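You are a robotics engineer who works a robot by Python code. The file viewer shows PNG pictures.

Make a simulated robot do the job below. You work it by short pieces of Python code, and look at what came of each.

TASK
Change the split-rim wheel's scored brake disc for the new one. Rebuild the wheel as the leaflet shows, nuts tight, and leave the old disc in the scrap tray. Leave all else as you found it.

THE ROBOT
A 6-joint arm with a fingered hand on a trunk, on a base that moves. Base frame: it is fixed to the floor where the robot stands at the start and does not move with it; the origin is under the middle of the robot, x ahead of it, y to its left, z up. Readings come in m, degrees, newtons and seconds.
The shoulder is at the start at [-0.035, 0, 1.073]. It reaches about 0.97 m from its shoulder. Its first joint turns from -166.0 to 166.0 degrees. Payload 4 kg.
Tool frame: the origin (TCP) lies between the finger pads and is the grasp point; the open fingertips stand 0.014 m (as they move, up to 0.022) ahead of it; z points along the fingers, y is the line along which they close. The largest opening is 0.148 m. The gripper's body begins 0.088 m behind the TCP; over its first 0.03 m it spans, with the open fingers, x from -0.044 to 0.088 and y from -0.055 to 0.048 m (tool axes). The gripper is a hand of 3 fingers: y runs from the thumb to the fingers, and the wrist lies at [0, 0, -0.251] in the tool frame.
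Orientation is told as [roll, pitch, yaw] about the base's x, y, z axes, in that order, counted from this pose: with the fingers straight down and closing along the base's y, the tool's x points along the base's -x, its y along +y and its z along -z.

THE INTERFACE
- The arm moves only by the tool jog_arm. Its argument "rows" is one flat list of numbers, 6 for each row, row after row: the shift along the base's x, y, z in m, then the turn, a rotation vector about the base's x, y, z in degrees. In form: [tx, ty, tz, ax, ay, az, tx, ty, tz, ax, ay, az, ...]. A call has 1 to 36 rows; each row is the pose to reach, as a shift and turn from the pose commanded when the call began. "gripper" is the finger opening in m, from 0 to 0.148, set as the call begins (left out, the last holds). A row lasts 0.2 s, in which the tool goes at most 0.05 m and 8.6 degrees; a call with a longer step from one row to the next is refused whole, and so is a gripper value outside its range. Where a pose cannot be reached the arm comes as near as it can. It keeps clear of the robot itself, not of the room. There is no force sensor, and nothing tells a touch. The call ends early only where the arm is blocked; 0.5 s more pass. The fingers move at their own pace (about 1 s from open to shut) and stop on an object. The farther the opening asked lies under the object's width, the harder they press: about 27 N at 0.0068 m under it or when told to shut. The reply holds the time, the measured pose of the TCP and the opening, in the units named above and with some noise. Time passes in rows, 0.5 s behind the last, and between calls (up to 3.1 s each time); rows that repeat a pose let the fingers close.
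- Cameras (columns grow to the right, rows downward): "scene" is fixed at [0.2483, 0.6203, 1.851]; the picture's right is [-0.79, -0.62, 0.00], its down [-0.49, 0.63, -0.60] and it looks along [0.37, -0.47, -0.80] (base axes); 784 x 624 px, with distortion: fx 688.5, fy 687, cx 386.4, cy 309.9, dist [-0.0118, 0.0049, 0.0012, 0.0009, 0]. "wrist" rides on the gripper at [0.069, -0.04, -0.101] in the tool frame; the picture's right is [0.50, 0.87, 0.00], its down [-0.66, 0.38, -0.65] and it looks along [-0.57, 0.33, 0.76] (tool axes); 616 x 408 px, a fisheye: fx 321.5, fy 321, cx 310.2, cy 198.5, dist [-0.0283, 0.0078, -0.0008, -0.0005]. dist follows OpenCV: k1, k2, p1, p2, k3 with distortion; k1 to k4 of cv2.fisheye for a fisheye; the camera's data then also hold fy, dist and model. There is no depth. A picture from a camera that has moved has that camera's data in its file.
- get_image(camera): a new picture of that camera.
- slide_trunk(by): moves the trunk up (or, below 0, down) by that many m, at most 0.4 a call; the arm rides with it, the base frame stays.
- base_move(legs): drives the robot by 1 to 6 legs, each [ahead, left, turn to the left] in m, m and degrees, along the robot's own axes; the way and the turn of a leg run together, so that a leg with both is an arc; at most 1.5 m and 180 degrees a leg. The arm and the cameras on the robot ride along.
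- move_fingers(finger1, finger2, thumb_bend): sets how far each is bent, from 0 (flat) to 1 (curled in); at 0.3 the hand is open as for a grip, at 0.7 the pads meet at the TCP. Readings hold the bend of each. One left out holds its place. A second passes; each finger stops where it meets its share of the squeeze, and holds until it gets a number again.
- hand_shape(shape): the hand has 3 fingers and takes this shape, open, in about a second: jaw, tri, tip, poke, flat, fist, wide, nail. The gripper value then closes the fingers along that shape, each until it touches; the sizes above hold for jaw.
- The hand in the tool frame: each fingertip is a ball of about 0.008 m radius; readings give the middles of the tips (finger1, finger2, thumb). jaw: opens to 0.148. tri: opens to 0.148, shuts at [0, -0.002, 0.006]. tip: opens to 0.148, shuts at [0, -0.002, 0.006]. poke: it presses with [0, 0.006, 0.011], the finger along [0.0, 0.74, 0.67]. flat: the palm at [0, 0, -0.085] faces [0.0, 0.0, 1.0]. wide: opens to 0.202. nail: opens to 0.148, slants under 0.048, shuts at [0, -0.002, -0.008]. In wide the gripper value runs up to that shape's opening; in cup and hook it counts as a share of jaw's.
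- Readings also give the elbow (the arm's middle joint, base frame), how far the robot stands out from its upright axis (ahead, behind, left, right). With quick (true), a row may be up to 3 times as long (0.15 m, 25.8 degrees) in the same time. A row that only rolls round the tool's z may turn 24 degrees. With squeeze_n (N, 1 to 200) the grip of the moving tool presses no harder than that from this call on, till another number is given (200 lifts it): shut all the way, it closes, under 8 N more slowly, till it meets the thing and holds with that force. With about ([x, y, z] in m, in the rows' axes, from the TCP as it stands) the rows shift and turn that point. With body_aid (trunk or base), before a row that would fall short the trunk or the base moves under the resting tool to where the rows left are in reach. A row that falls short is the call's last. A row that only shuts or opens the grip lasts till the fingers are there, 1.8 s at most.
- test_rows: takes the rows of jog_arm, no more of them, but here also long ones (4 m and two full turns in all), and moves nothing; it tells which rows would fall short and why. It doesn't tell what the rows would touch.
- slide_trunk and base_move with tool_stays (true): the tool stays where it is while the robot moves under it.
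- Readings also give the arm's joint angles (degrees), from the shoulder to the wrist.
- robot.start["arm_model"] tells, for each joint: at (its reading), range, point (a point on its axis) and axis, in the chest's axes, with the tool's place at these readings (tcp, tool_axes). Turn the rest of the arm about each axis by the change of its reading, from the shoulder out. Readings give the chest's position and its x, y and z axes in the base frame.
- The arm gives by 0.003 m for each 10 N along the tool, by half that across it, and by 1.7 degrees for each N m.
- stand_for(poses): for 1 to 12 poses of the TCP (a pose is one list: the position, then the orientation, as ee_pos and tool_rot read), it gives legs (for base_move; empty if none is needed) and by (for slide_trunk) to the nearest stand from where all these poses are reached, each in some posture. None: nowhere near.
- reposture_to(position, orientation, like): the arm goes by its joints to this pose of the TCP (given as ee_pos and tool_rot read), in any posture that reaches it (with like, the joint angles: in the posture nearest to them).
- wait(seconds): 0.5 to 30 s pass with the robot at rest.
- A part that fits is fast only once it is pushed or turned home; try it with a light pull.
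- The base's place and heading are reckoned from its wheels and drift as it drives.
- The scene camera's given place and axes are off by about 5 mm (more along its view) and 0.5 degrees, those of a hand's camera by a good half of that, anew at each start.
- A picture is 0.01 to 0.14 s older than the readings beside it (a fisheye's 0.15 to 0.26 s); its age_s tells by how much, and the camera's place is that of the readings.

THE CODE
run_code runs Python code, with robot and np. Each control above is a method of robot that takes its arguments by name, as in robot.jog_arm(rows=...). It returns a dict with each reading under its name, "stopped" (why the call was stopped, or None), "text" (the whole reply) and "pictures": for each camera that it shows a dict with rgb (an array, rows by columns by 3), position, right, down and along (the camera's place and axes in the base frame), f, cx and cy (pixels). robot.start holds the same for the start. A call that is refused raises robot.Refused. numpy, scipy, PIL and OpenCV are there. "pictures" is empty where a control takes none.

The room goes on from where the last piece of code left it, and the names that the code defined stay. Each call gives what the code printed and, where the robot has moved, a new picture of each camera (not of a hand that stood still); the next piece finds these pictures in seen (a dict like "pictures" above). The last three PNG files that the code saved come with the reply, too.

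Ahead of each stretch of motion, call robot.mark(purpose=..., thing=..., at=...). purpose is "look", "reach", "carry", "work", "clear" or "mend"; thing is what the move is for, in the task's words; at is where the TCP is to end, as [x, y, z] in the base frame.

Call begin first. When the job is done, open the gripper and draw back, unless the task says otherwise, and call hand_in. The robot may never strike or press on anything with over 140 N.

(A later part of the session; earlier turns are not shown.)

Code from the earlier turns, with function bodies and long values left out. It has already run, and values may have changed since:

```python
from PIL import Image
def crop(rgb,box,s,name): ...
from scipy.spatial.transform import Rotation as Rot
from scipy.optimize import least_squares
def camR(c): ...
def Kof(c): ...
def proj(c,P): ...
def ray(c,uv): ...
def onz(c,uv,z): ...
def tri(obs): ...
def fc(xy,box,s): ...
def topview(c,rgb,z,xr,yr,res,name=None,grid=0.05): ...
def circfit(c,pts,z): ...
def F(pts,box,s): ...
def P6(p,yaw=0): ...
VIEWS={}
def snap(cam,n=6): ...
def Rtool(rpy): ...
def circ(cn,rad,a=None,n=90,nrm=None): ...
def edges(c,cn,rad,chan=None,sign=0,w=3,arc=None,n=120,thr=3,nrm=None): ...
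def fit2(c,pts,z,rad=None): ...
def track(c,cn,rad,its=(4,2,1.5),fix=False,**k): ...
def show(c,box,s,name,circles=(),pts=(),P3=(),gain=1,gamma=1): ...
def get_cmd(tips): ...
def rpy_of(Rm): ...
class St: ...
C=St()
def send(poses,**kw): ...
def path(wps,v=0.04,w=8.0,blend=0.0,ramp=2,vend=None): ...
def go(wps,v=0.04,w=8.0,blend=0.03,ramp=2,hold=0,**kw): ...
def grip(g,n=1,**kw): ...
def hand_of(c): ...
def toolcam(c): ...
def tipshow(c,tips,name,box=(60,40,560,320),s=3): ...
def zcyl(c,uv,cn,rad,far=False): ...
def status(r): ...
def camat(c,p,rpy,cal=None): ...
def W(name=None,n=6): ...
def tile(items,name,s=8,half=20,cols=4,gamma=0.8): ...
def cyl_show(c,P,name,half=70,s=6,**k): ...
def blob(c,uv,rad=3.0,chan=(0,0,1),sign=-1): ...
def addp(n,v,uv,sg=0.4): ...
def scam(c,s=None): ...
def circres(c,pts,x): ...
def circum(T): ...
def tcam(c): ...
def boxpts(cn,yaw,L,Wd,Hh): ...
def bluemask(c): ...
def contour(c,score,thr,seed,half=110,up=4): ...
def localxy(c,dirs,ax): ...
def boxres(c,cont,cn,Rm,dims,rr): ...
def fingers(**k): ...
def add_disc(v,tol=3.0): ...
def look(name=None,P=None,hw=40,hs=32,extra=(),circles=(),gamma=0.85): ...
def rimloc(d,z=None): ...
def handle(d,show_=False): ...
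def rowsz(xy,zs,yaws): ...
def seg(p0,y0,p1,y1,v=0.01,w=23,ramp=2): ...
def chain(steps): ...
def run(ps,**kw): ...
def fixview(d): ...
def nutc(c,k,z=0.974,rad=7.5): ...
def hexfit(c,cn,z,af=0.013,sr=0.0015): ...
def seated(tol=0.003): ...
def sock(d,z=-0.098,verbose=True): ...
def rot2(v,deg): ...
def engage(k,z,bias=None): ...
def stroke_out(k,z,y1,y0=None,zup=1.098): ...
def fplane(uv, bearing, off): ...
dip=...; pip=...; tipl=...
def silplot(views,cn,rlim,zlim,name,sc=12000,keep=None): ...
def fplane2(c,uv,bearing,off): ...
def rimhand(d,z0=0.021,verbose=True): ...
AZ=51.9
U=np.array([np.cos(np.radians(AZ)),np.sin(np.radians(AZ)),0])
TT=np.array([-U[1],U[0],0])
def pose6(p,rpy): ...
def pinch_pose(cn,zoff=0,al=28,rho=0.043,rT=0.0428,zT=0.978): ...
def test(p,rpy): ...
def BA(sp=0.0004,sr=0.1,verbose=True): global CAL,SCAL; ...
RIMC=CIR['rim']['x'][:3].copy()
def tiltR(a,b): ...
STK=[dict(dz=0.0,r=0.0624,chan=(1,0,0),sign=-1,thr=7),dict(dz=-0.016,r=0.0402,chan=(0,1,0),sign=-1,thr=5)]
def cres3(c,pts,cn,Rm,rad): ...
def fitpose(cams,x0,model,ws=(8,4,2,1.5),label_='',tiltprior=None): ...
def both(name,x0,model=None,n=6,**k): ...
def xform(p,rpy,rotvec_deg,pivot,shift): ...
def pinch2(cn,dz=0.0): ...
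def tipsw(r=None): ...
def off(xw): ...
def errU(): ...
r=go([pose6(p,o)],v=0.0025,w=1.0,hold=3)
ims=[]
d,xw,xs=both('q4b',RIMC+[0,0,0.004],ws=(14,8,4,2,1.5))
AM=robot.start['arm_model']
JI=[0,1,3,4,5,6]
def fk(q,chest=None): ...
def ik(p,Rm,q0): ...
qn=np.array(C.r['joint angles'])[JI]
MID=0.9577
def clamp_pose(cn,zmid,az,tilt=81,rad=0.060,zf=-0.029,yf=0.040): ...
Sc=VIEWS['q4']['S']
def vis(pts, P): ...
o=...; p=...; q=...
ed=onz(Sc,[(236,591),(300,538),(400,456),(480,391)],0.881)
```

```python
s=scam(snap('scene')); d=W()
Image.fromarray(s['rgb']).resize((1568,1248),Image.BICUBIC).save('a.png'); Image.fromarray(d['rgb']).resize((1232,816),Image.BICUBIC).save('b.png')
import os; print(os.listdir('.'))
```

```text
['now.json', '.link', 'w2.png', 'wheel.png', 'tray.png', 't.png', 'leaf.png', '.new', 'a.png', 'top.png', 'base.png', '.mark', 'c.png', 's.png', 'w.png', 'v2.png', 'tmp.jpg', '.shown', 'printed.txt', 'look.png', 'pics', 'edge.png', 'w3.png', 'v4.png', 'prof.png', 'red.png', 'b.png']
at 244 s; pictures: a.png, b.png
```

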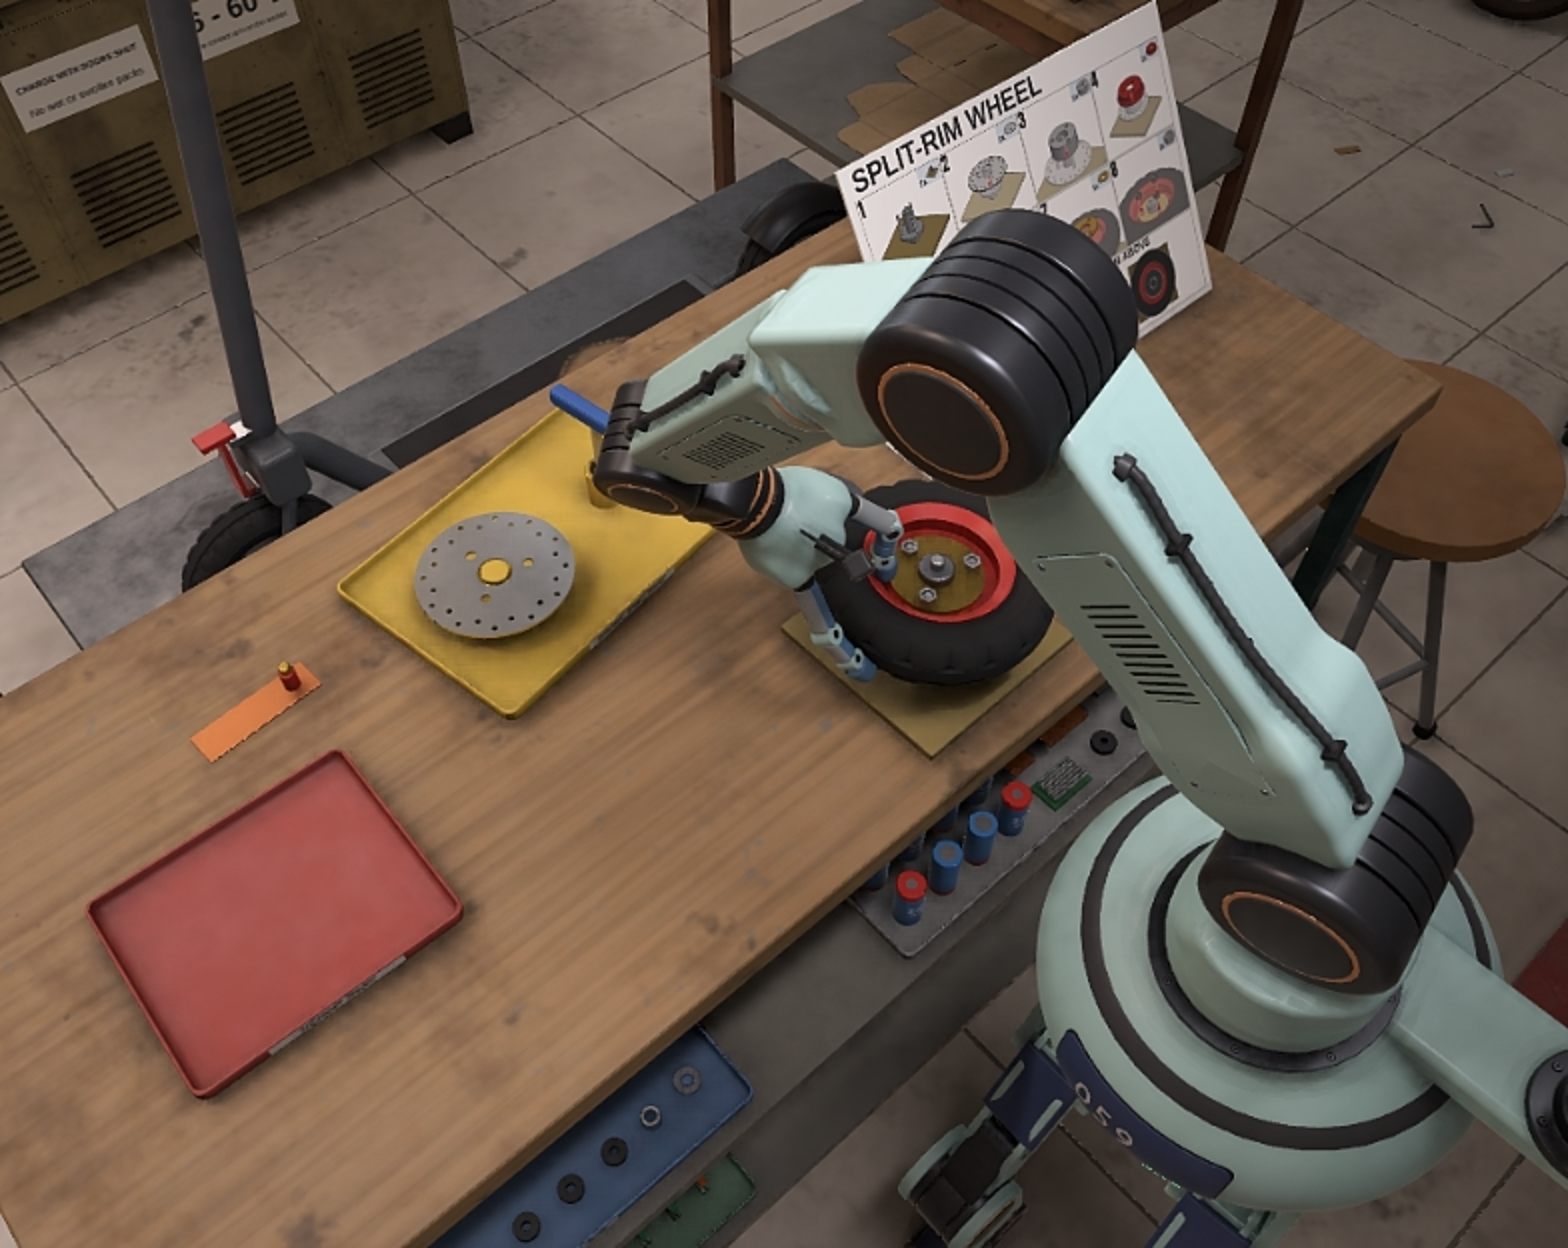

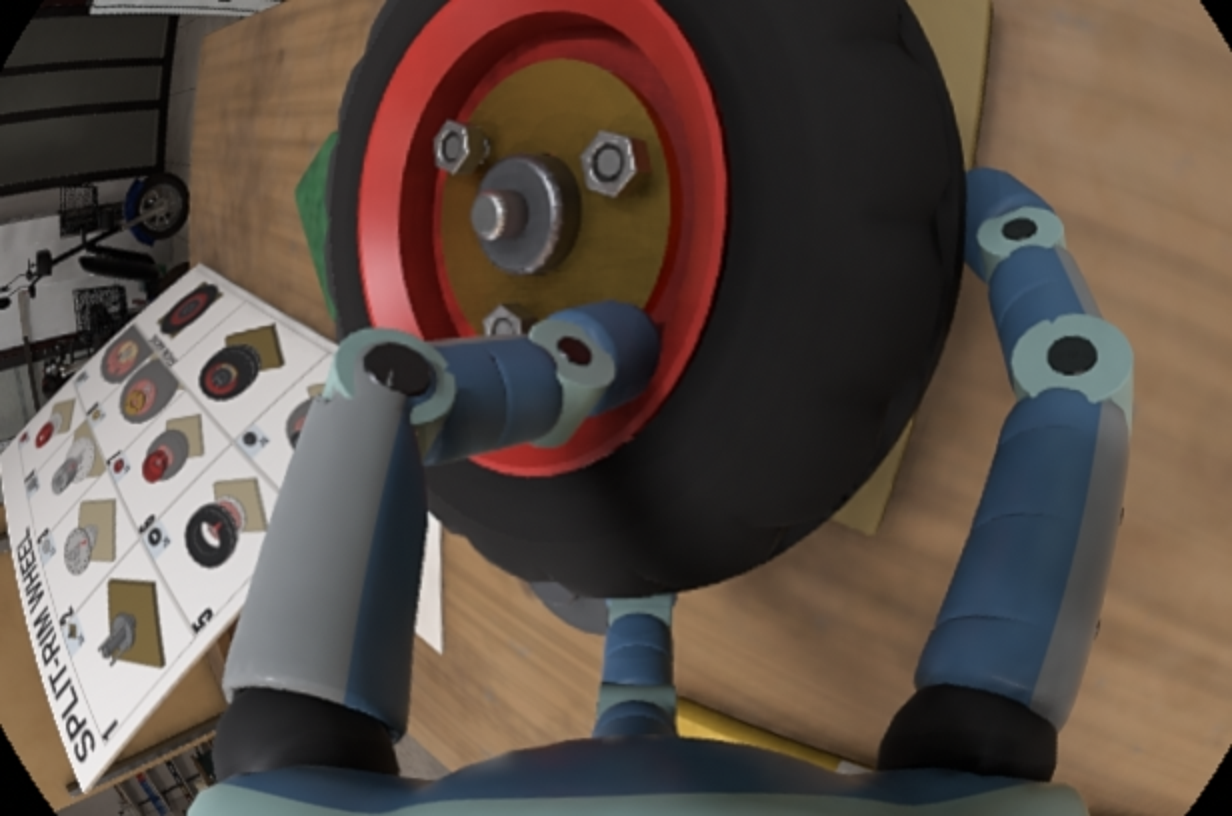

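View leaf.png

```text
The path leaf.png is not an absolute path, it should start with `/`. Maybe you meant /leaf.png?
```

```python
print(os.getcwd())
Image.open('leaf.png').save('a.png'); print(Image.open('leaf.png').size)
Image.open('prof.png').save('b.png'); Image.open('wheel.png').save('c.png')
```

```text
/workdir/runs/start0
(1500, 1100)
at 244 s; pictures: a.png, b.png, c.png
```

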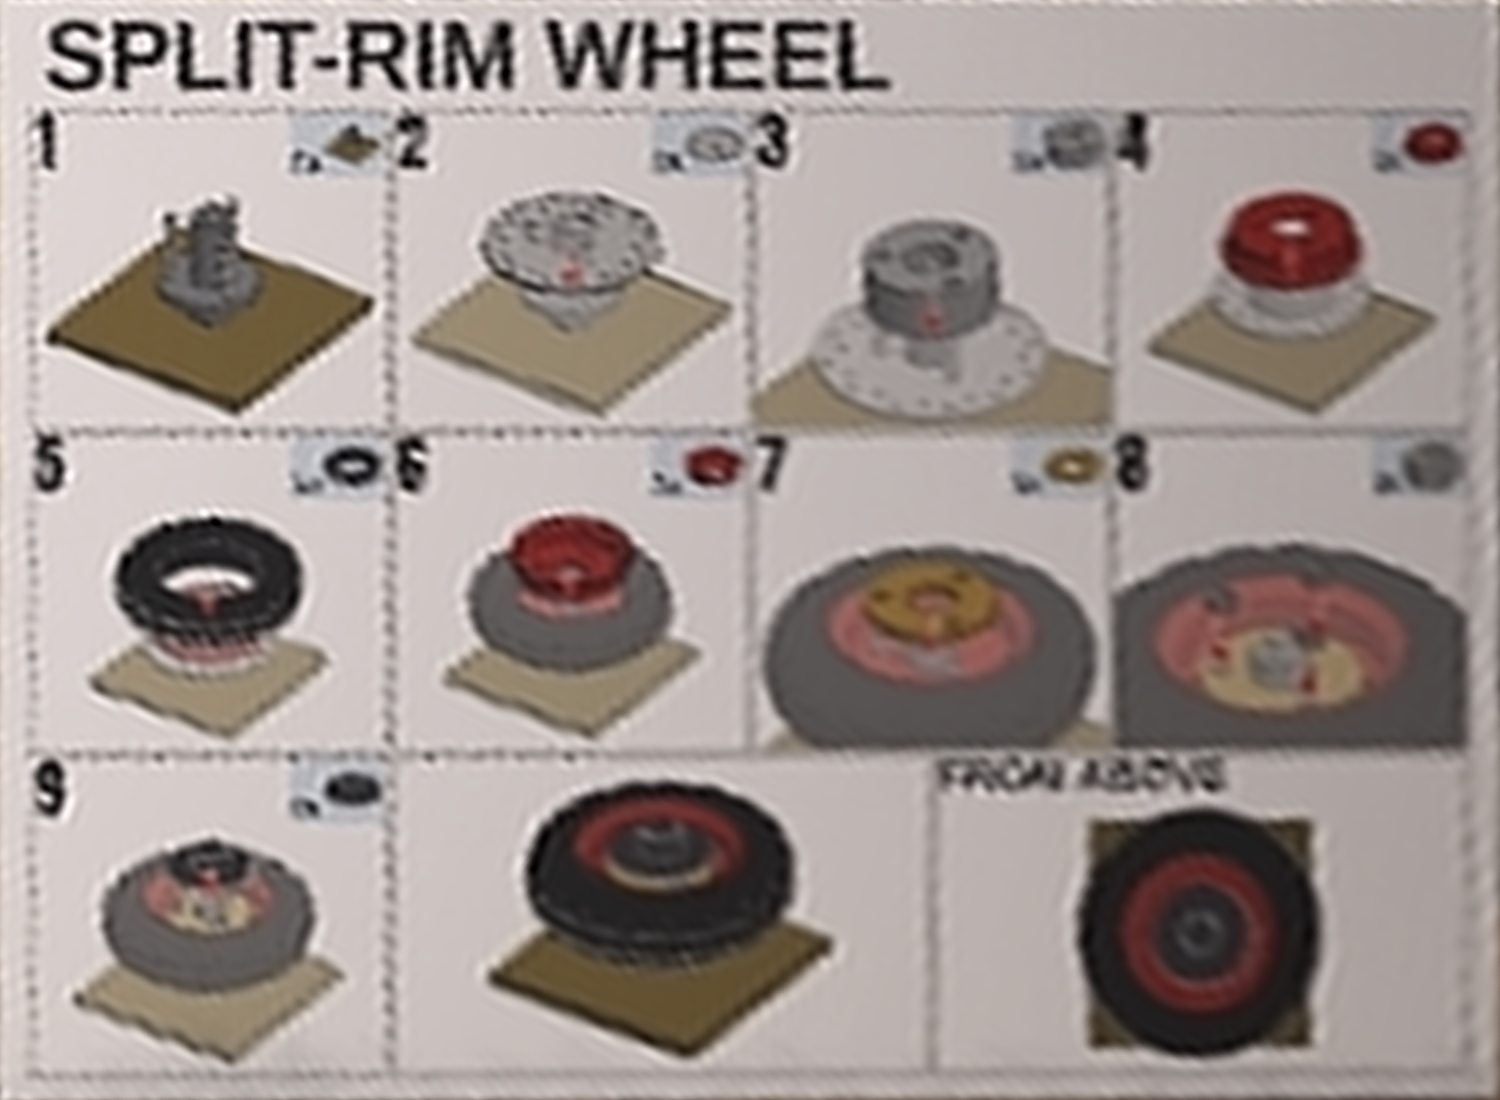

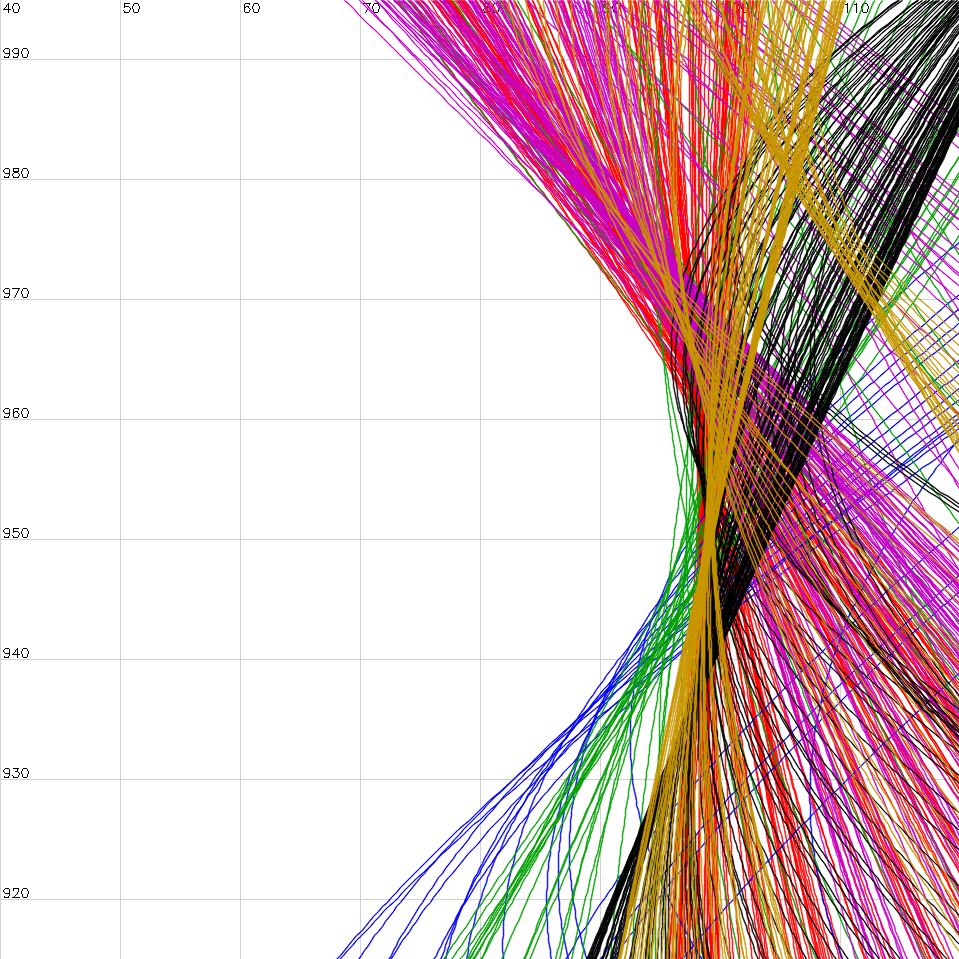

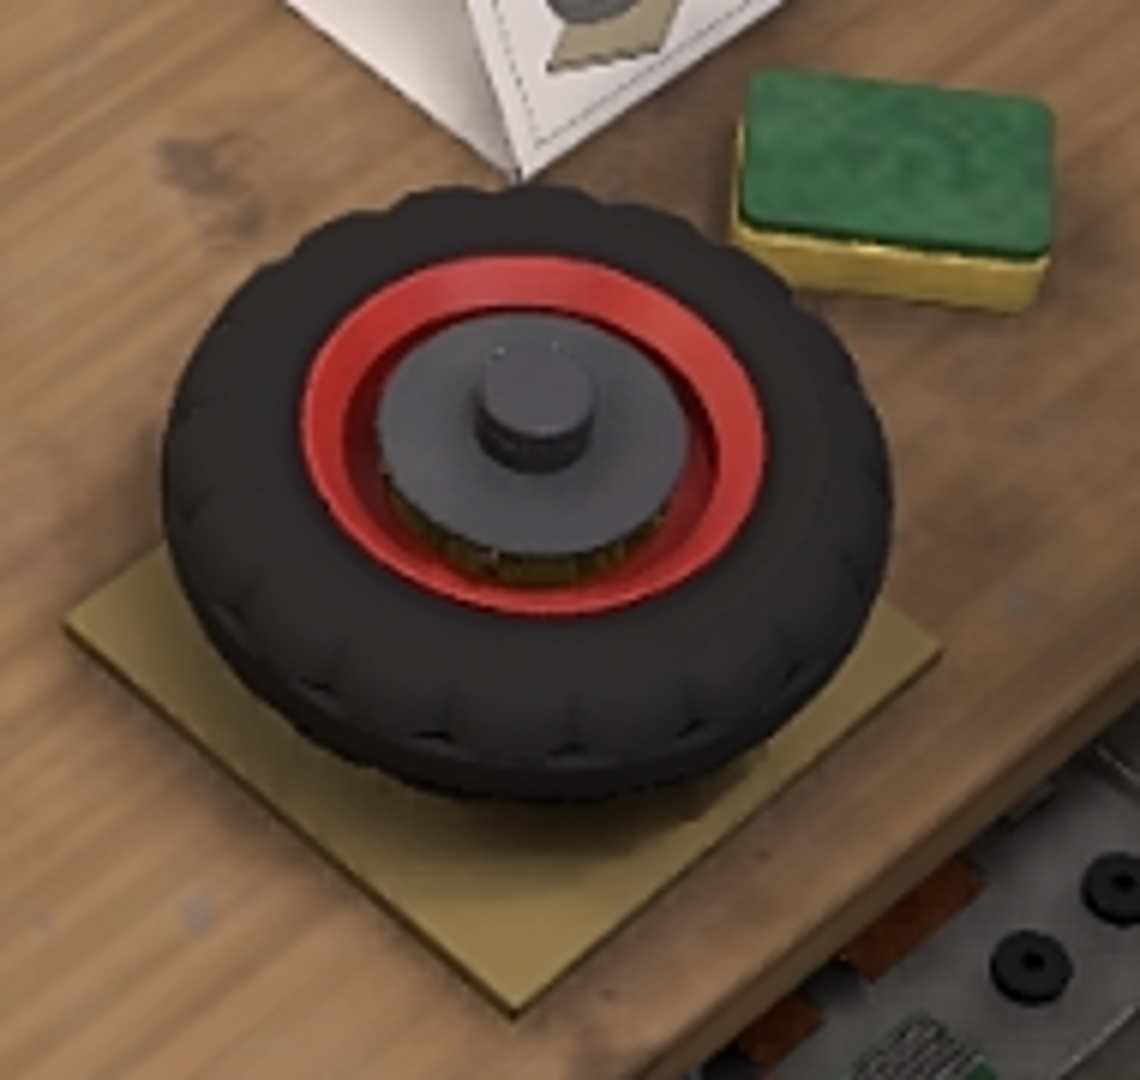

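```python
print(pip,dip,tipl); print(STK); print(tipsw())
for k in ('t0','t1','t2','p1','p3','p8','q0','q1','q4','w2','w5','c2'):
    r=VIEWS[k].get('r'); 
    if r: print(k,r['shape'],r['bend'],r['fingertips'])
```

```text
(469.5, 177) (402, 135) (362, 122)
[{'dz': 0.0, 'r': 0.0624, 'chan': (1, 0, 0), 'sign': -1, 'thr': 7}, {'dz': -0.016, 'r': 0.0402, 'chan': (0, 1, 0), 'sign': -1, 'thr': 5}]
[[ 0.0772  0.0633  0.0998  0.952 ]
 [ 0.0756 -0.0643  0.0993  0.953 ]
 [ 0.0479  0.0004  0.0479  0.9878]]
t0 wide [0.05, 0.04, 0.0] [[0.0949, 0.0552, -0.012], [-0.0958, 0.0553, -0.0116], [0.0, -0.1091, -0.0142]]
t1 wide [0.11, 0.08, 0.03] [[0.0899, 0.0521, -0.0068], [-0.0914, 0.053, -0.0095], [-0.0002, -0.1039, -0.0101]]
t2 wide [0.13, 0.11, 0.06] [[0.089, 0.05, -0.0062], [-0.0903, 0.0516, -0.0069], [-0.0001, -0.1024, -0.0078]]
p1 wide [0.47, 0.46, 0.46] [[0.0456, 0.0262, 0.0064], [-0.0436, 0.0258, 0.0058], [-0.0001, -0.0514, 0.0066]]
p3 wide [0.55, 0.55, 0.53] [[0.0313, 0.0178, 0.0046], [-0.0307, 0.0186, 0.0045], [-0.0004, -0.039, 0.0057]]
p8 wide [0.6, 0.59, 0.53] [[0.0211, 0.0178, 0.0039], [-0.0224, 0.017, 0.004], [0.0003, -0.0385, 0.0045]]
q0 fingers [0.25, 0.24, 0.43] [[0.0773, 0.0437, 0.0032], [-0.0767, 0.0437, 0.0033], [0.0001, -0.0407, 0.0048]]
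q1 fingers [0.34, 0.34, 0.69] [[0.0637, 0.0384, 0.0062], [-0.0632, 0.0383, 0.0068], [0.0005, -0.004, 0.0019]]
q4 fingers [0.32, 0.33, 0.7] [[0.0633, 0.0443, 0.0059], [-0.0643, 0.0425, 0.0062], [0.0004, -0.0015, -0.0003]]
w2 jaw [0.54, 0.54, 0.54] [[0.0323, 0.019, 0.0062], [-0.0328, 0.0187, 0.0066], [0.0, -0.0377, 0.0062]]
w5 fingers [0.61, 0.61, 0.7] [[0.0184, 0.0144, 0.0089], [-0.0183, 0.0146, 0.009], [-0.0013, -0.0115, 0.0078]]
c2 jaw [0.63, 0.65, 0.61] [[0.0189, 0.0115, 0.0049], [-0.0161, 0.0087, 0.005], [0.0003, -0.0228, 0.0038]]
at 244 s; pictures: none, as the robot has not moved
```

```python
ims=[np.array(Image.fromarray(VIEWS[k]['rgb']).resize((924,612),Image.BICUBIC)) for k in ('q0','q1','p1','t0')]
Image.fromarray(np.vstack([np.hstack(ims[:2]),np.hstack(ims[2:])])).save('a.png')
```

```text
at 244 s; pictures: a.png
```

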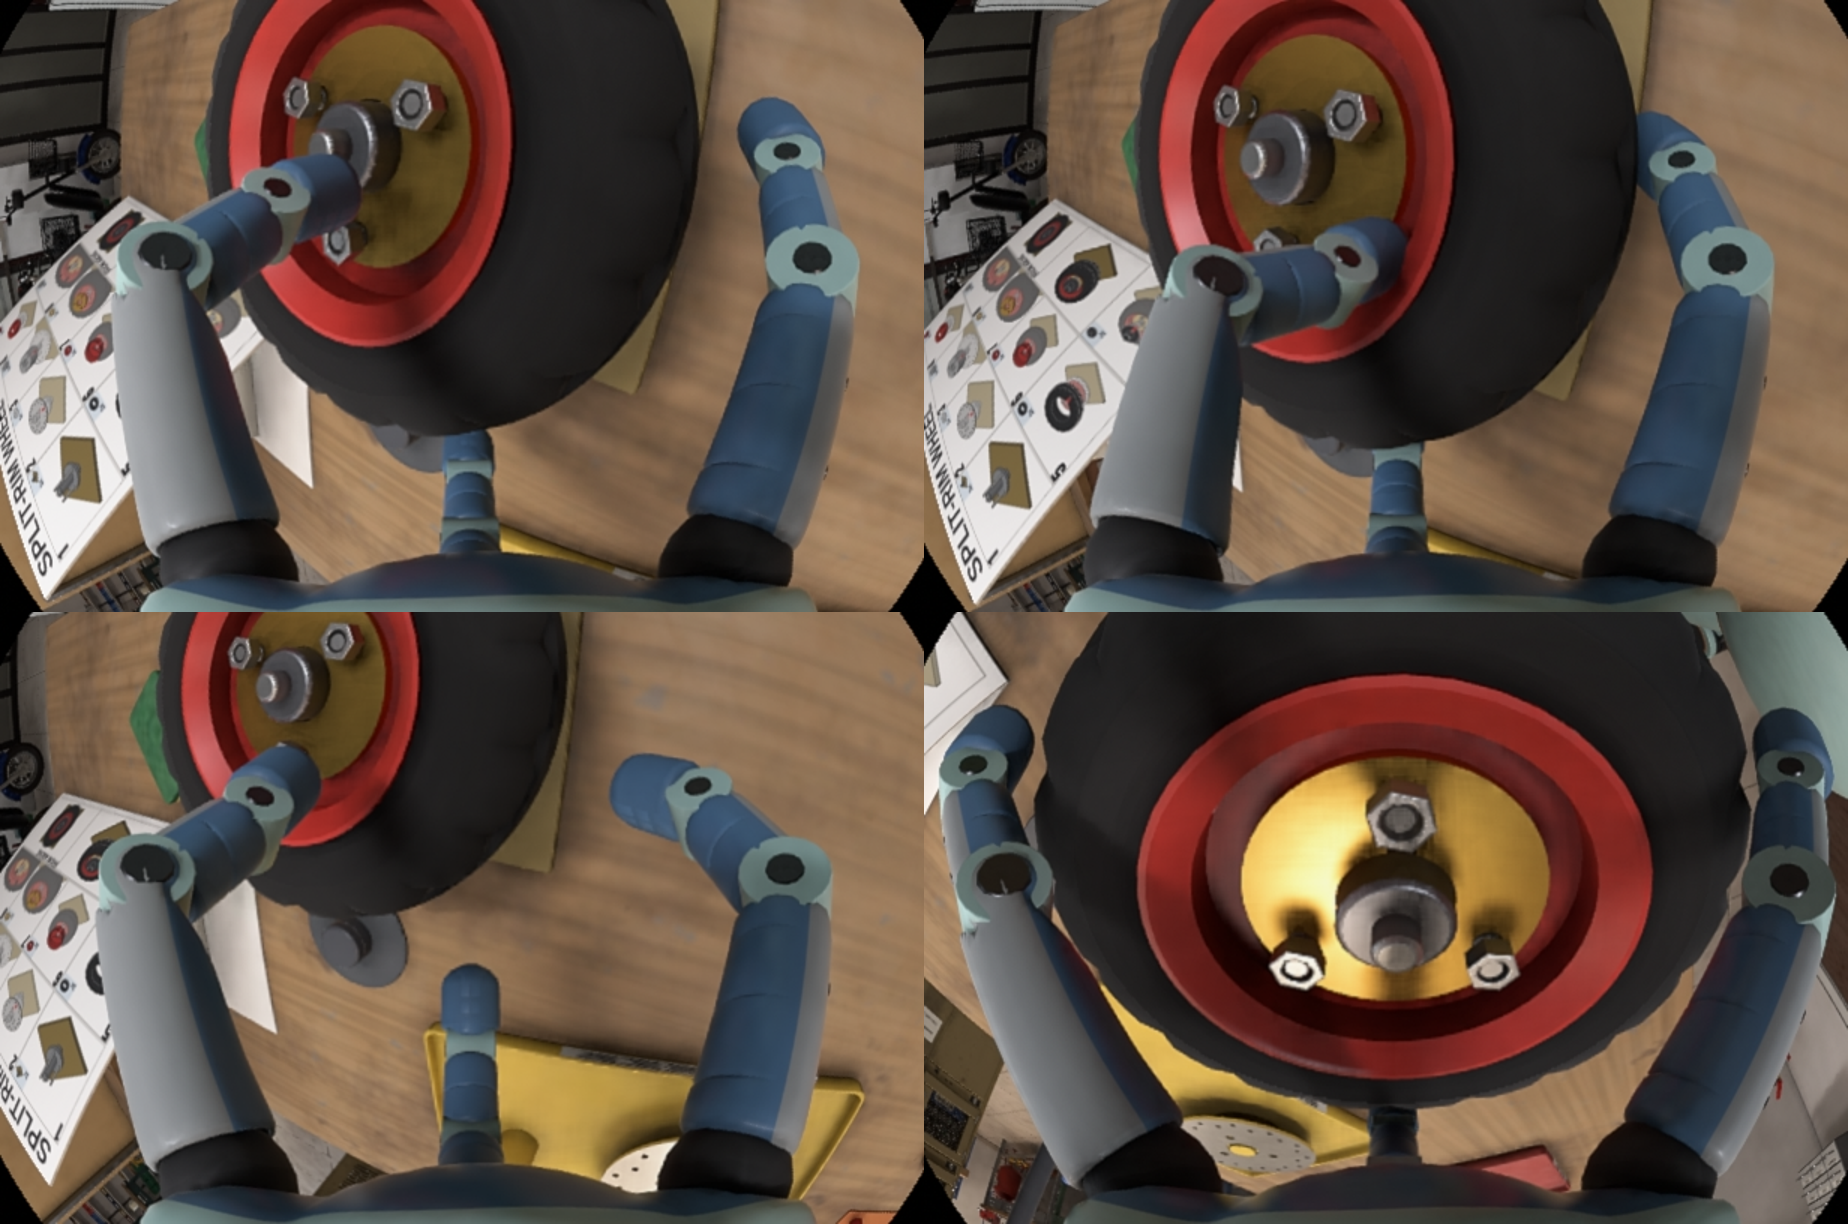

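```python
t=tcam(VIEWS['q0'])
cv_=lambda x,y,ox,oy:((x-ox+.5)/1.5-.5,(y-oy+.5)/1.5-.5)
for nm,(ox,oy),fp,fd,tp,td in (('q0',(0,0),(812,258),(787,151),(165,251),(278,187)),('q1',(924,0),(1727,259),(1682,159),(1215,272),(1348,256)),('p1',(0,612),(784,869),(698,786),(148,864),(260,795)),('t0',(924,612),(1789,882),(1790,766),(998,875),(973,764))):
    print(nm,VIEWS[nm]['r']['bend'],VIEWS[nm]['r']['fingertips'])
    print('  finger pip',fplane(cv_(*fp,ox,oy),150,0.011),'dip',fplane(cv_(*fd,ox,oy),150,0.010),'thumb pip',fplane(cv_(*tp,ox,oy),270,0.013),'dip',fplane(cv_(*td,ox,oy),270,0.012))
print('base',fplane(cv_(728,560,0,0),150,0.0),fplane(cv_(225,565,0,0),270,0.0))
```

```text
q0 [0.25, 0.24, 0.43] [[0.0773, 0.0437, 0.0032], [-0.0767, 0.0437, 0.0033], [0.0001, -0.0407, 0.0048]]
  finger pip (np.float64(68.5), np.float64(52.5)) dip (np.float64(82.3), np.float64(21.9)) thumb pip (np.float64(63.1), np.float64(50.2)) dip (np.float64(52.6), np.float64(19.8))
q1 [0.34, 0.34, 0.69] [[0.0637, 0.0384, 0.0062], [-0.0632, 0.0383, 0.0068], [0.0005, -0.004, 0.0019]]
  finger pip (np.float64(67.0), np.float64(51.9)) dip (np.float64(75.2), np.float64(20.4)) thumb pip (np.float64(42.6), np.float64(43.0)) dip (np.float64(18.6), np.float64(21.2))
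p1 [0.47, 0.46, 0.46] [[0.0456, 0.0262, 0.0064], [-0.0436, 0.0258, 0.0058], [-0.0001, -0.0514, 0.0066]]
  finger pip (np.float64(64.3), np.float64(49.7)) dip (np.float64(61.5), np.float64(16.8)) thumb pip (np.float64(65.4), np.float64(52.0)) dip (np.float64(56.3), np.float64(21.1))
t0 [0.05, 0.04, 0.0] [[0.0949, 0.0552, -0.012], [-0.0958, 0.0553, -0.0116], [0.0, -0.1091, -0.0142]]
  finger pip (np.float64(75.1), np.float64(59.5)) dip (np.float64(96.6), np.float64(33.4)) thumb pip (np.float64(74.8), np.float64(60.4)) dip (np.float64(98.4), np.float64(39.2))
base (np.float64(39.1), np.float64(88.4)) (np.float64(38.5), np.float64(88.3))
at 244 s; pictures: none, as the robot has not moved
```

```python
FT=np.array([[0.109,75,-60,97,-35,-13],[0.089,68.5,-52.5,82.3,-21.9,3.2],[0.074,67,-51.9,75.2,-20.4,6.2],[0.0526,64.3,-50.5,59.5,-18.5,6.4],[0.0407,63,-50.2,52.6,-19.8,4.8],[0.004,48,-45,22,-19,2]])[::-1]
def flink(rho,bearing,dy=0):
    v=[np.interp(rho,FT[:,0],FT[:,j])*1e-3 for j in range(1,6)]; u=np.array([np.cos(np.radians(bearing)),np.sin(np.radians(bearing)),0]); ez=np.array([0,0,1.])
    J=[0.039*u-0.088*ez,v[0]*u+v[1]*ez,v[2]*u+v[3]*ez,rho*u+v[4]*ez]; J=np.array(J); J[:,1]+=dy*np.array([0.15,0.5,0.78,1]); return J
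def links(p,Rm,rf,rt,dy=0):
    out=[]
    for b,rr,dd in ((30,rf,dy),(150,rf,dy),(270,rt,0)):
        J=flink(rr,b,dd)@Rm.T+p; rs=[0.0125,0.0115,0.0098,0.008]
        out.append(np.array([np.r_[J[i]*(1-s)+J[i+1]*s,rs[i]*(1-s)+rs[i+1]*s] for i in range(3) for s in np.linspace(0,1,8)]))
    return out
def dtorus(P,cn,zm): return np.hypot(np.hypot(P[:,0]-cn[0],P[:,1]-cn[1])-0.075,P[:,2]-zm)-0.025-P[:,3]
for tilt in (70,75,81,86):
  for rad,zf in ((0.060,-0.029),(0.052,-0.031),(0.045,-0.0322),(0.035,-0.033)):
    p,o,Rm=clamp_pose(RIMC,MID,90,tilt,rad,zf,yf=0.046); L=links(p,Rm,0.080,0.016,0.006); dd=dtorus(L[0],RIMC,MID)
    th=np.array([0,-0.016,0.002])@Rm.T+p
    print(tilt,rad,zf,'links mm',(np.array([dd[:8].min(),dd[8:16].min(),dd[16],dd[-1]])*1e3).round(1),'low z',(L[0][:,2]-L[0][:,3]).min().round(4),'thumb U,z',(th[1]-RIMC[1]).round(4),(th[2]-MID).round(4))
```

```text
70 0.06 -0.029 links mm [14.4  2.8  2.8  0.5] low z 0.921 thumb U,z 0.0426 0.0306
70 0.052 -0.031 links mm [ 7.5 -1.3 -1.3 -0. ] low z 0.919 thumb U,z 0.0346 0.0286
70 0.045 -0.0322 links mm [ 1.5 -4.9 -4.5 -0.1] low z 0.9178 thumb U,z 0.0276 0.0274
70 0.035 -0.033 links mm [ -6.7 -10.6  -8.4  -0.2] low z 0.917 thumb U,z 0.0176 0.0266
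75 0.06 -0.029 links mm [16.7  4.5  4.5  0.5] low z 0.921 thumb U,z 0.0478 0.0319
75 0.052 -0.031 links mm [9.9 0.5 0.5 0.1] low z 0.919 thumb U,z 0.0398 0.0299
75 0.045 -0.0322 links mm [ 4.2 -2.7 -2.5 -0. ] low z 0.9178 thumb U,z 0.0328 0.0287
75 0.035 -0.033 links mm [-3.9 -7.7 -6.3 -0.1] low z 0.917 thumb U,z 0.0228 0.0279
81 0.06 -0.029 links mm [19.5  6.5  6.5  0.6] low z 0.9209 thumb U,z 0.0543 0.0329
81 0.052 -0.031 links mm [13.   2.7  2.7  0.2] low z 0.9189 thumb U,z 0.0463 0.0309
81 0.045 -0.0322 links mm [ 7.5 -0.1 -0.1  0.1] low z 0.9177 thumb U,z 0.0393 0.0297
81 0.035 -0.033 links mm [-0.2 -4.4 -3.7 -0. ] low z 0.9169 thumb U,z 0.0293 0.0289
86 0.06 -0.029 links mm [21.8  8.1  8.1  0.7] low z 0.9208 thumb U,z 0.0597 0.0331
86 0.052 -0.031 links mm [15.7  4.6  4.6  0.3] low z 0.9188 thumb U,z 0.0517 0.0311
86 0.045 -0.0322 links mm [10.4  1.8  1.8  0.2] low z 0.9176 thumb U,z 0.0447 0.0299
86 0.035 -0.033 links mm [ 3.1 -1.8 -1.6  0.1] low z 0.9168 thumb U,z 0.0347 0.0291
at 244 s; pictures: none, as the robot has not moved
```

```python
piv=np.r_[RIMC[:2],0.958]-0.05*U
p1,o1=xform(C.p,C.rpy,3.0*TT,piv,(0,0,-0.002)); print(p1,o1)
robot.mark(purpose='mend',thing='tyre with upper rim',at=list(map(float,p1)))
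go([pose6(p1,o1)],v=0.003,w=1.0,ramp=1)
r=fingers(finger1=0.25,finger2=0.25,thumb_bend=0.45)
d,xw,xs=both('r0',np.r_[RIMC[:2],0.9835]); print(tipsw())
look(None,np.r_[RIMC[:2],0.975],hw=130,hs=45);
```

```text
[0.6133 0.0253 0.9794] [-46.    0.  -38.1]
t 244.6 cmd [0.6133 0.0253 0.9794] [-46.    0.  -38.1] | cam err mm [ 0.8 -1.  -1.1] deg [0.36 0.24 0.01] rd [ 0.3 -0.3 -0.3] | w 0.0636 [0.32, 0.33, 0.7] j7 -34.2 
t 245.9 cmd [0.6133 0.0253 0.9794] [-46.    0.  -38.1] | cam err mm [ 1.9 -0.7 -0.6] deg [-0.03  0.07  0.06] rd [-0.5  0.3 -0.1] | w 0.1083 [0.25, 0.25, 0.4] j7 -33.8 
[[0.0761, 0.0433, 0.0027], [-0.0756, 0.0441, 0.003], [-0.0003, -0.0533, 0.0066]]
wrist centre [ 0.5825 -0.014   0.9844] lean deg (x,y) [-0.12 -0.08] (out,side) [-0.14  0.05] res 0.15 179
scene centre [ 0.5825 -0.0138  0.9845] lean deg (x,y) [ 0.38 -0.13] (out,side) [ 0.13 -0.38] res 0.09 191
[[ 0.0783  0.0761  0.1092  0.9463]
 [ 0.0786 -0.0756  0.1091  0.9455]
 [ 0.0084 -0.0003  0.0084  1.0131]]
at 246 s; pictures: scene, wrist, look.png
```

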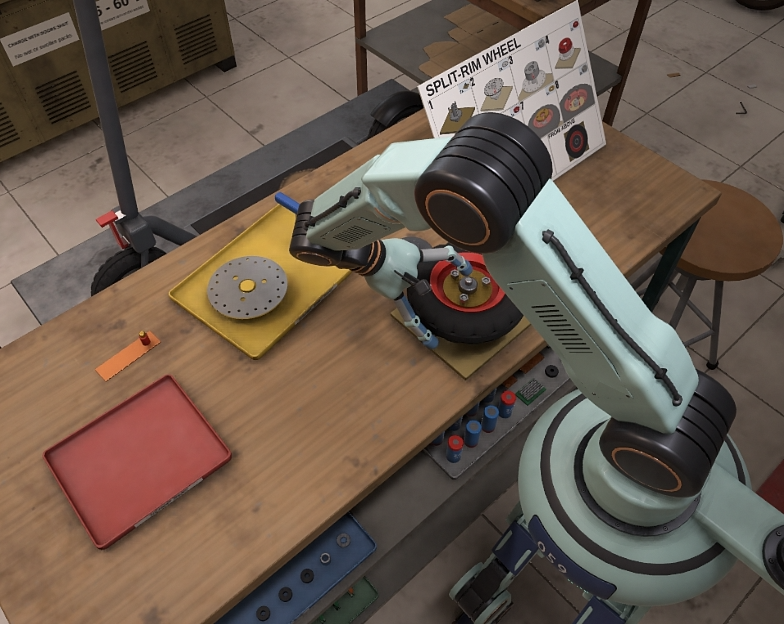

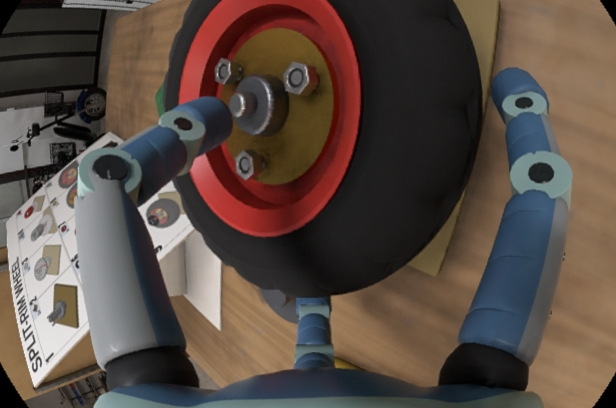

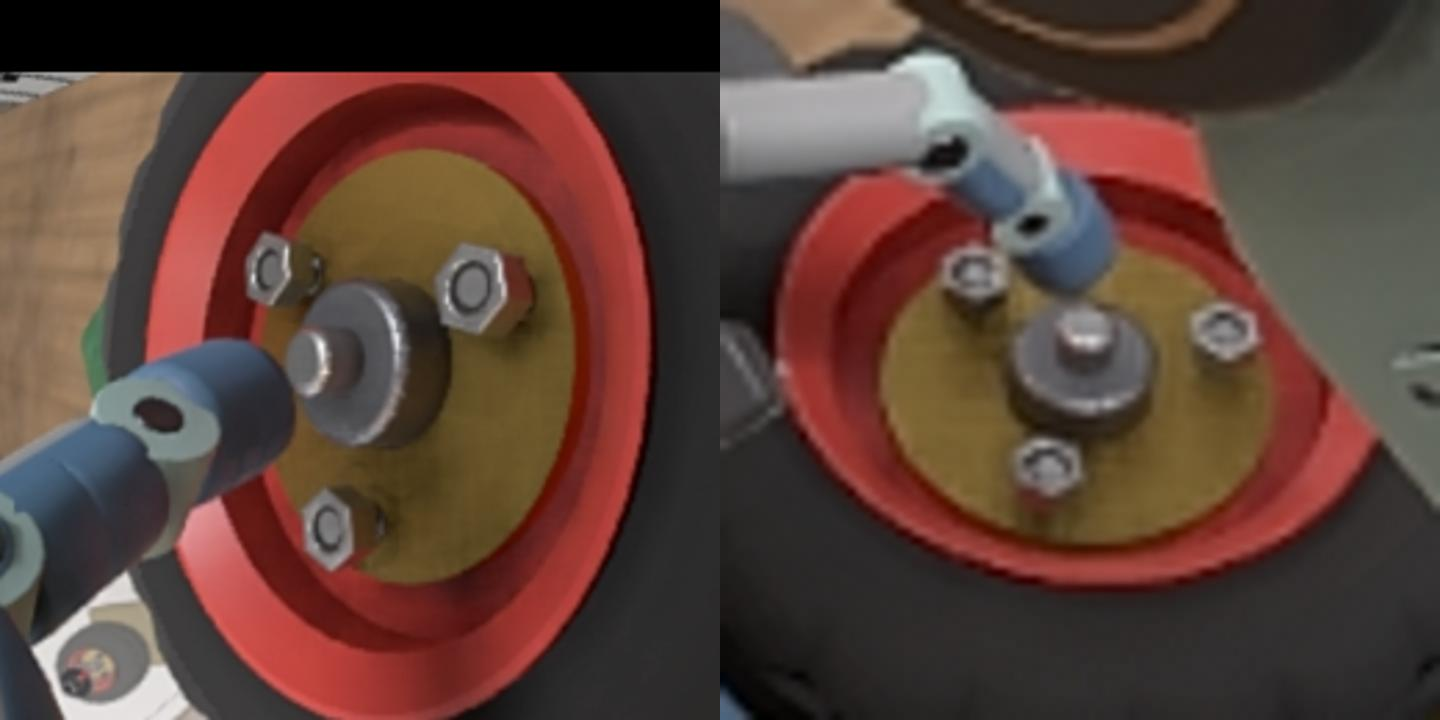

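```python
MID=0.9582
def setaz(a):
    global AZ,U,TT
    AZ=a; U=np.array([np.cos(np.radians(a)),np.sin(np.radians(a)),0]); TT=np.array([-U[1],U[0],0])
GAZ=82.
GP,GO,GR=clamp_pose(RIMC,MID,GAZ,81,0.057,-0.0287,yf=0.040); print(GP,GO)
def cp_(az,tilt,rad,zf): 
    p,o,Rm=clamp_pose(RIMC,MID,az,tilt,rad,zf,yf=0.0437); return pose6(p,o)
wps=[cp_(55,50,0.086,-0.016),cp_(68,66,0.087,-0.029),cp_(GAZ,81,0.078,-0.0335),pose6(GP,GO)]
ps=path(wps,v=0.012,w=5,blend=0.01,ramp=2); print(len(ps))
q=np.array(C.r['joint angles'])[[0,1,3,4,5,6]] if len(JI)==6 else None
for p,o in ps:
    L=links(p,Rtool(o),0.0875,0.053); q,e=ik(p,Rtool(o),q)
    print(p.round(3),o.round(0),[round(dtorus(l,RIMC,MID).min()*1e3,1) for l in L],'low',min((l[:,2]-l[:,3]).min() for l in L).round(3),'thumb z',L[2][-1,2].round(3),q.round(0),round(e,4))
test(GP,GO)
```

```text
[0.5902 0.0419 0.9699] [-81.   0.  -8.]
12
[0.615 0.03  0.979] [-48.   0. -37.] [np.float64(6.5), np.float64(6.3), np.float64(49.0)] low 0.937 thumb z 1.014 [ 77.  37. 103. -29.  74. -33.] 0.0
[0.617 0.038 0.979] [-51.   0. -34.] [np.float64(10.8), np.float64(10.4), np.float64(43.7)] low 0.934 thumb z 1.016 [ 74.  38. 103. -31.  76. -32.] 0.0
[0.616 0.043 0.977] [-55.   0. -31.] [np.float64(12.8), np.float64(12.1), np.float64(40.6)] low 0.931 thumb z 1.017 [ 72.  39. 103. -34.  78. -31.] 0.0
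[0.614 0.047 0.975] [-59.   0. -28.] [np.float64(14.5), np.float64(13.7), np.float64(37.8)] low 0.928 thumb z 1.017 [ 70.  40. 104. -36.  79. -29.] 0.0
[0.612 0.051 0.973] [-62.   0. -25.] [np.float64(15.8), np.float64(15.2), np.float64(35.3)] low 0.925 thumb z 1.018 [ 68.  41. 105. -39.  80. -28.] 0.0
[0.609 0.054 0.972] [-66.   0. -22.] [np.float64(16.5), np.float64(16.1), np.float64(33.5)] low 0.923 thumb z 1.018 [ 65.  42. 106. -42.  81. -26.] 0.0
[0.606 0.056 0.971] [-70.   0. -19.] [np.float64(16.7), np.float64(16.5), np.float64(32.3)] low 0.921 thumb z 1.018 [ 63.  43. 108. -45.  82. -24.] 0.0
[0.602 0.058 0.97 ] [-73.   0. -15.] [np.float64(16.5), np.float64(16.3), np.float64(31.5)] low 0.919 thumb z 1.019 [ 61.  44. 109. -48.  82. -22.] 0.0
[0.598 0.06  0.97 ] [-76.   0. -12.] [np.float64(15.8), np.float64(15.7), np.float64(31.1)] low 0.918 thumb z 1.02 [ 60.  45. 111. -50.  83. -20.] 0.0
[0.594 0.058 0.969] [-80.   0.  -9.] [np.float64(13.6), np.float64(13.6), np.float64(31.5)] low 0.918 thumb z 1.02 [ 58.  46. 114. -53.  84. -17.] 0.0
[0.591 0.048 0.97 ] [-81.   0.  -8.] [np.float64(8.1), np.float64(8.1), np.float64(35.3)] low 0.918 thumb z 1.021 [ 59.  47. 115. -55.  83. -15.] 0.0
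[0.59  0.042 0.97 ] [-81.   0.  -8.] [np.float64(5.6), np.float64(5.6), np.float64(37.6)] low 0.918 thumb z 1.021 [ 59.  46. 116. -56.  83. -15.] 0.0
every row is in reach
fingertips at the last pose, as now bent (base frame): [[0.515, 0.056, 0.926], [0.666, 0.035, 0.926], [0.588, 0.028, 1.021]]
at 246 s; pictures: scene, wrist
```

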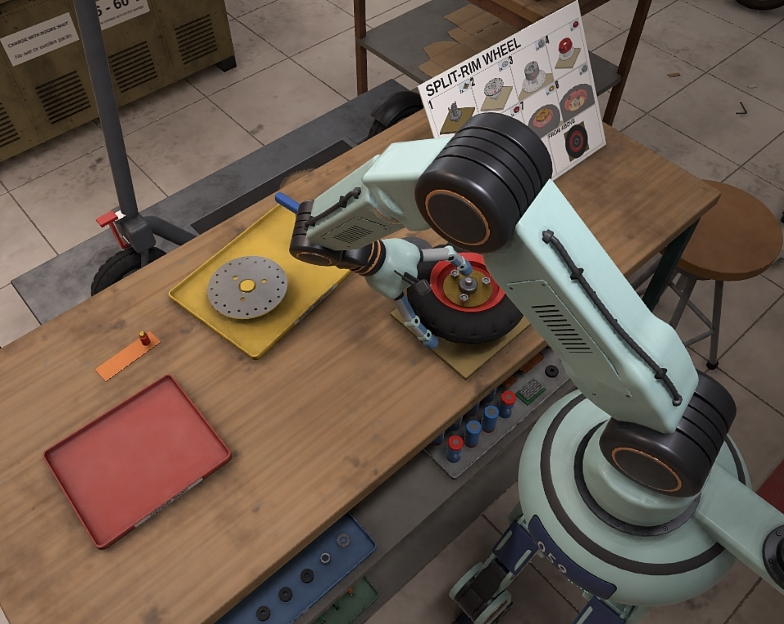

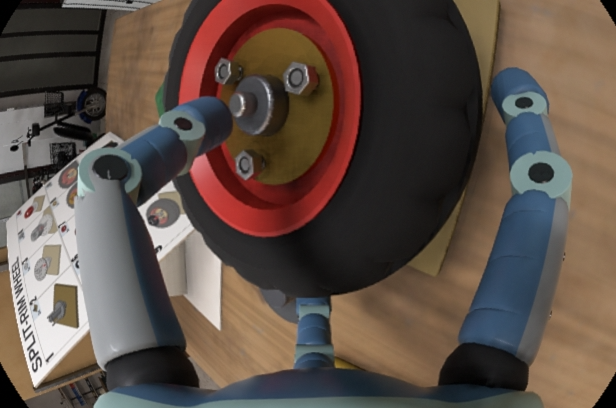

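```python
robot.mark(purpose='reach',thing='tyre with upper rim',at=list(map(float,GP)))
setaz(GAZ)
pre_=GP+0.012*U
go(wps[:2]+[pose6(GP+0.024*U-[0,0,0.001],GO+[3,0,-2]),pose6(pre_,GO)],v=0.012,w=5,blend=0.01,ramp=2,hold=1)
d=W('r1'); xw=fitpose([d],np.r_[RIMC[:2],0.984],STK[:1],label_='wrist'); off(xw); print(tipsw())
show(d,(0,0,616,408),2.5,'a.png',circles=[(np.r_[RIMC[:2],0.9842],0.0624),(np.r_[RIMC[:2],MID],0.1)],gamma=0.7)
```

```text
t 248.6 cmd [0.5919 0.0538 0.9699] [-81.   0.  -8.] | cam err mm [ 2.3  1.3 -2.4] deg [0.26 0.12 0.18] rd [-0.6  0.8 -0.3] | w 0.1053 [0.25, 0.25, 0.41] j7 -15.8 
wrist centre [ 0.5833 -0.0153  0.9847] lean deg (x,y) [-0.09  0.28] (out,side) [0.27 0.13] res 0.09 104
apparent hand offset (out,side,up) mm [1.0, 1.1, -1.2]
[[ 0.0728  0.0761  0.1053  0.9268]
 [ 0.0726 -0.0756  0.1048  0.9259]
 [ 0.056  -0.0005  0.056   1.0188]]
at 249 s; pictures: scene, wrist, a.png
```

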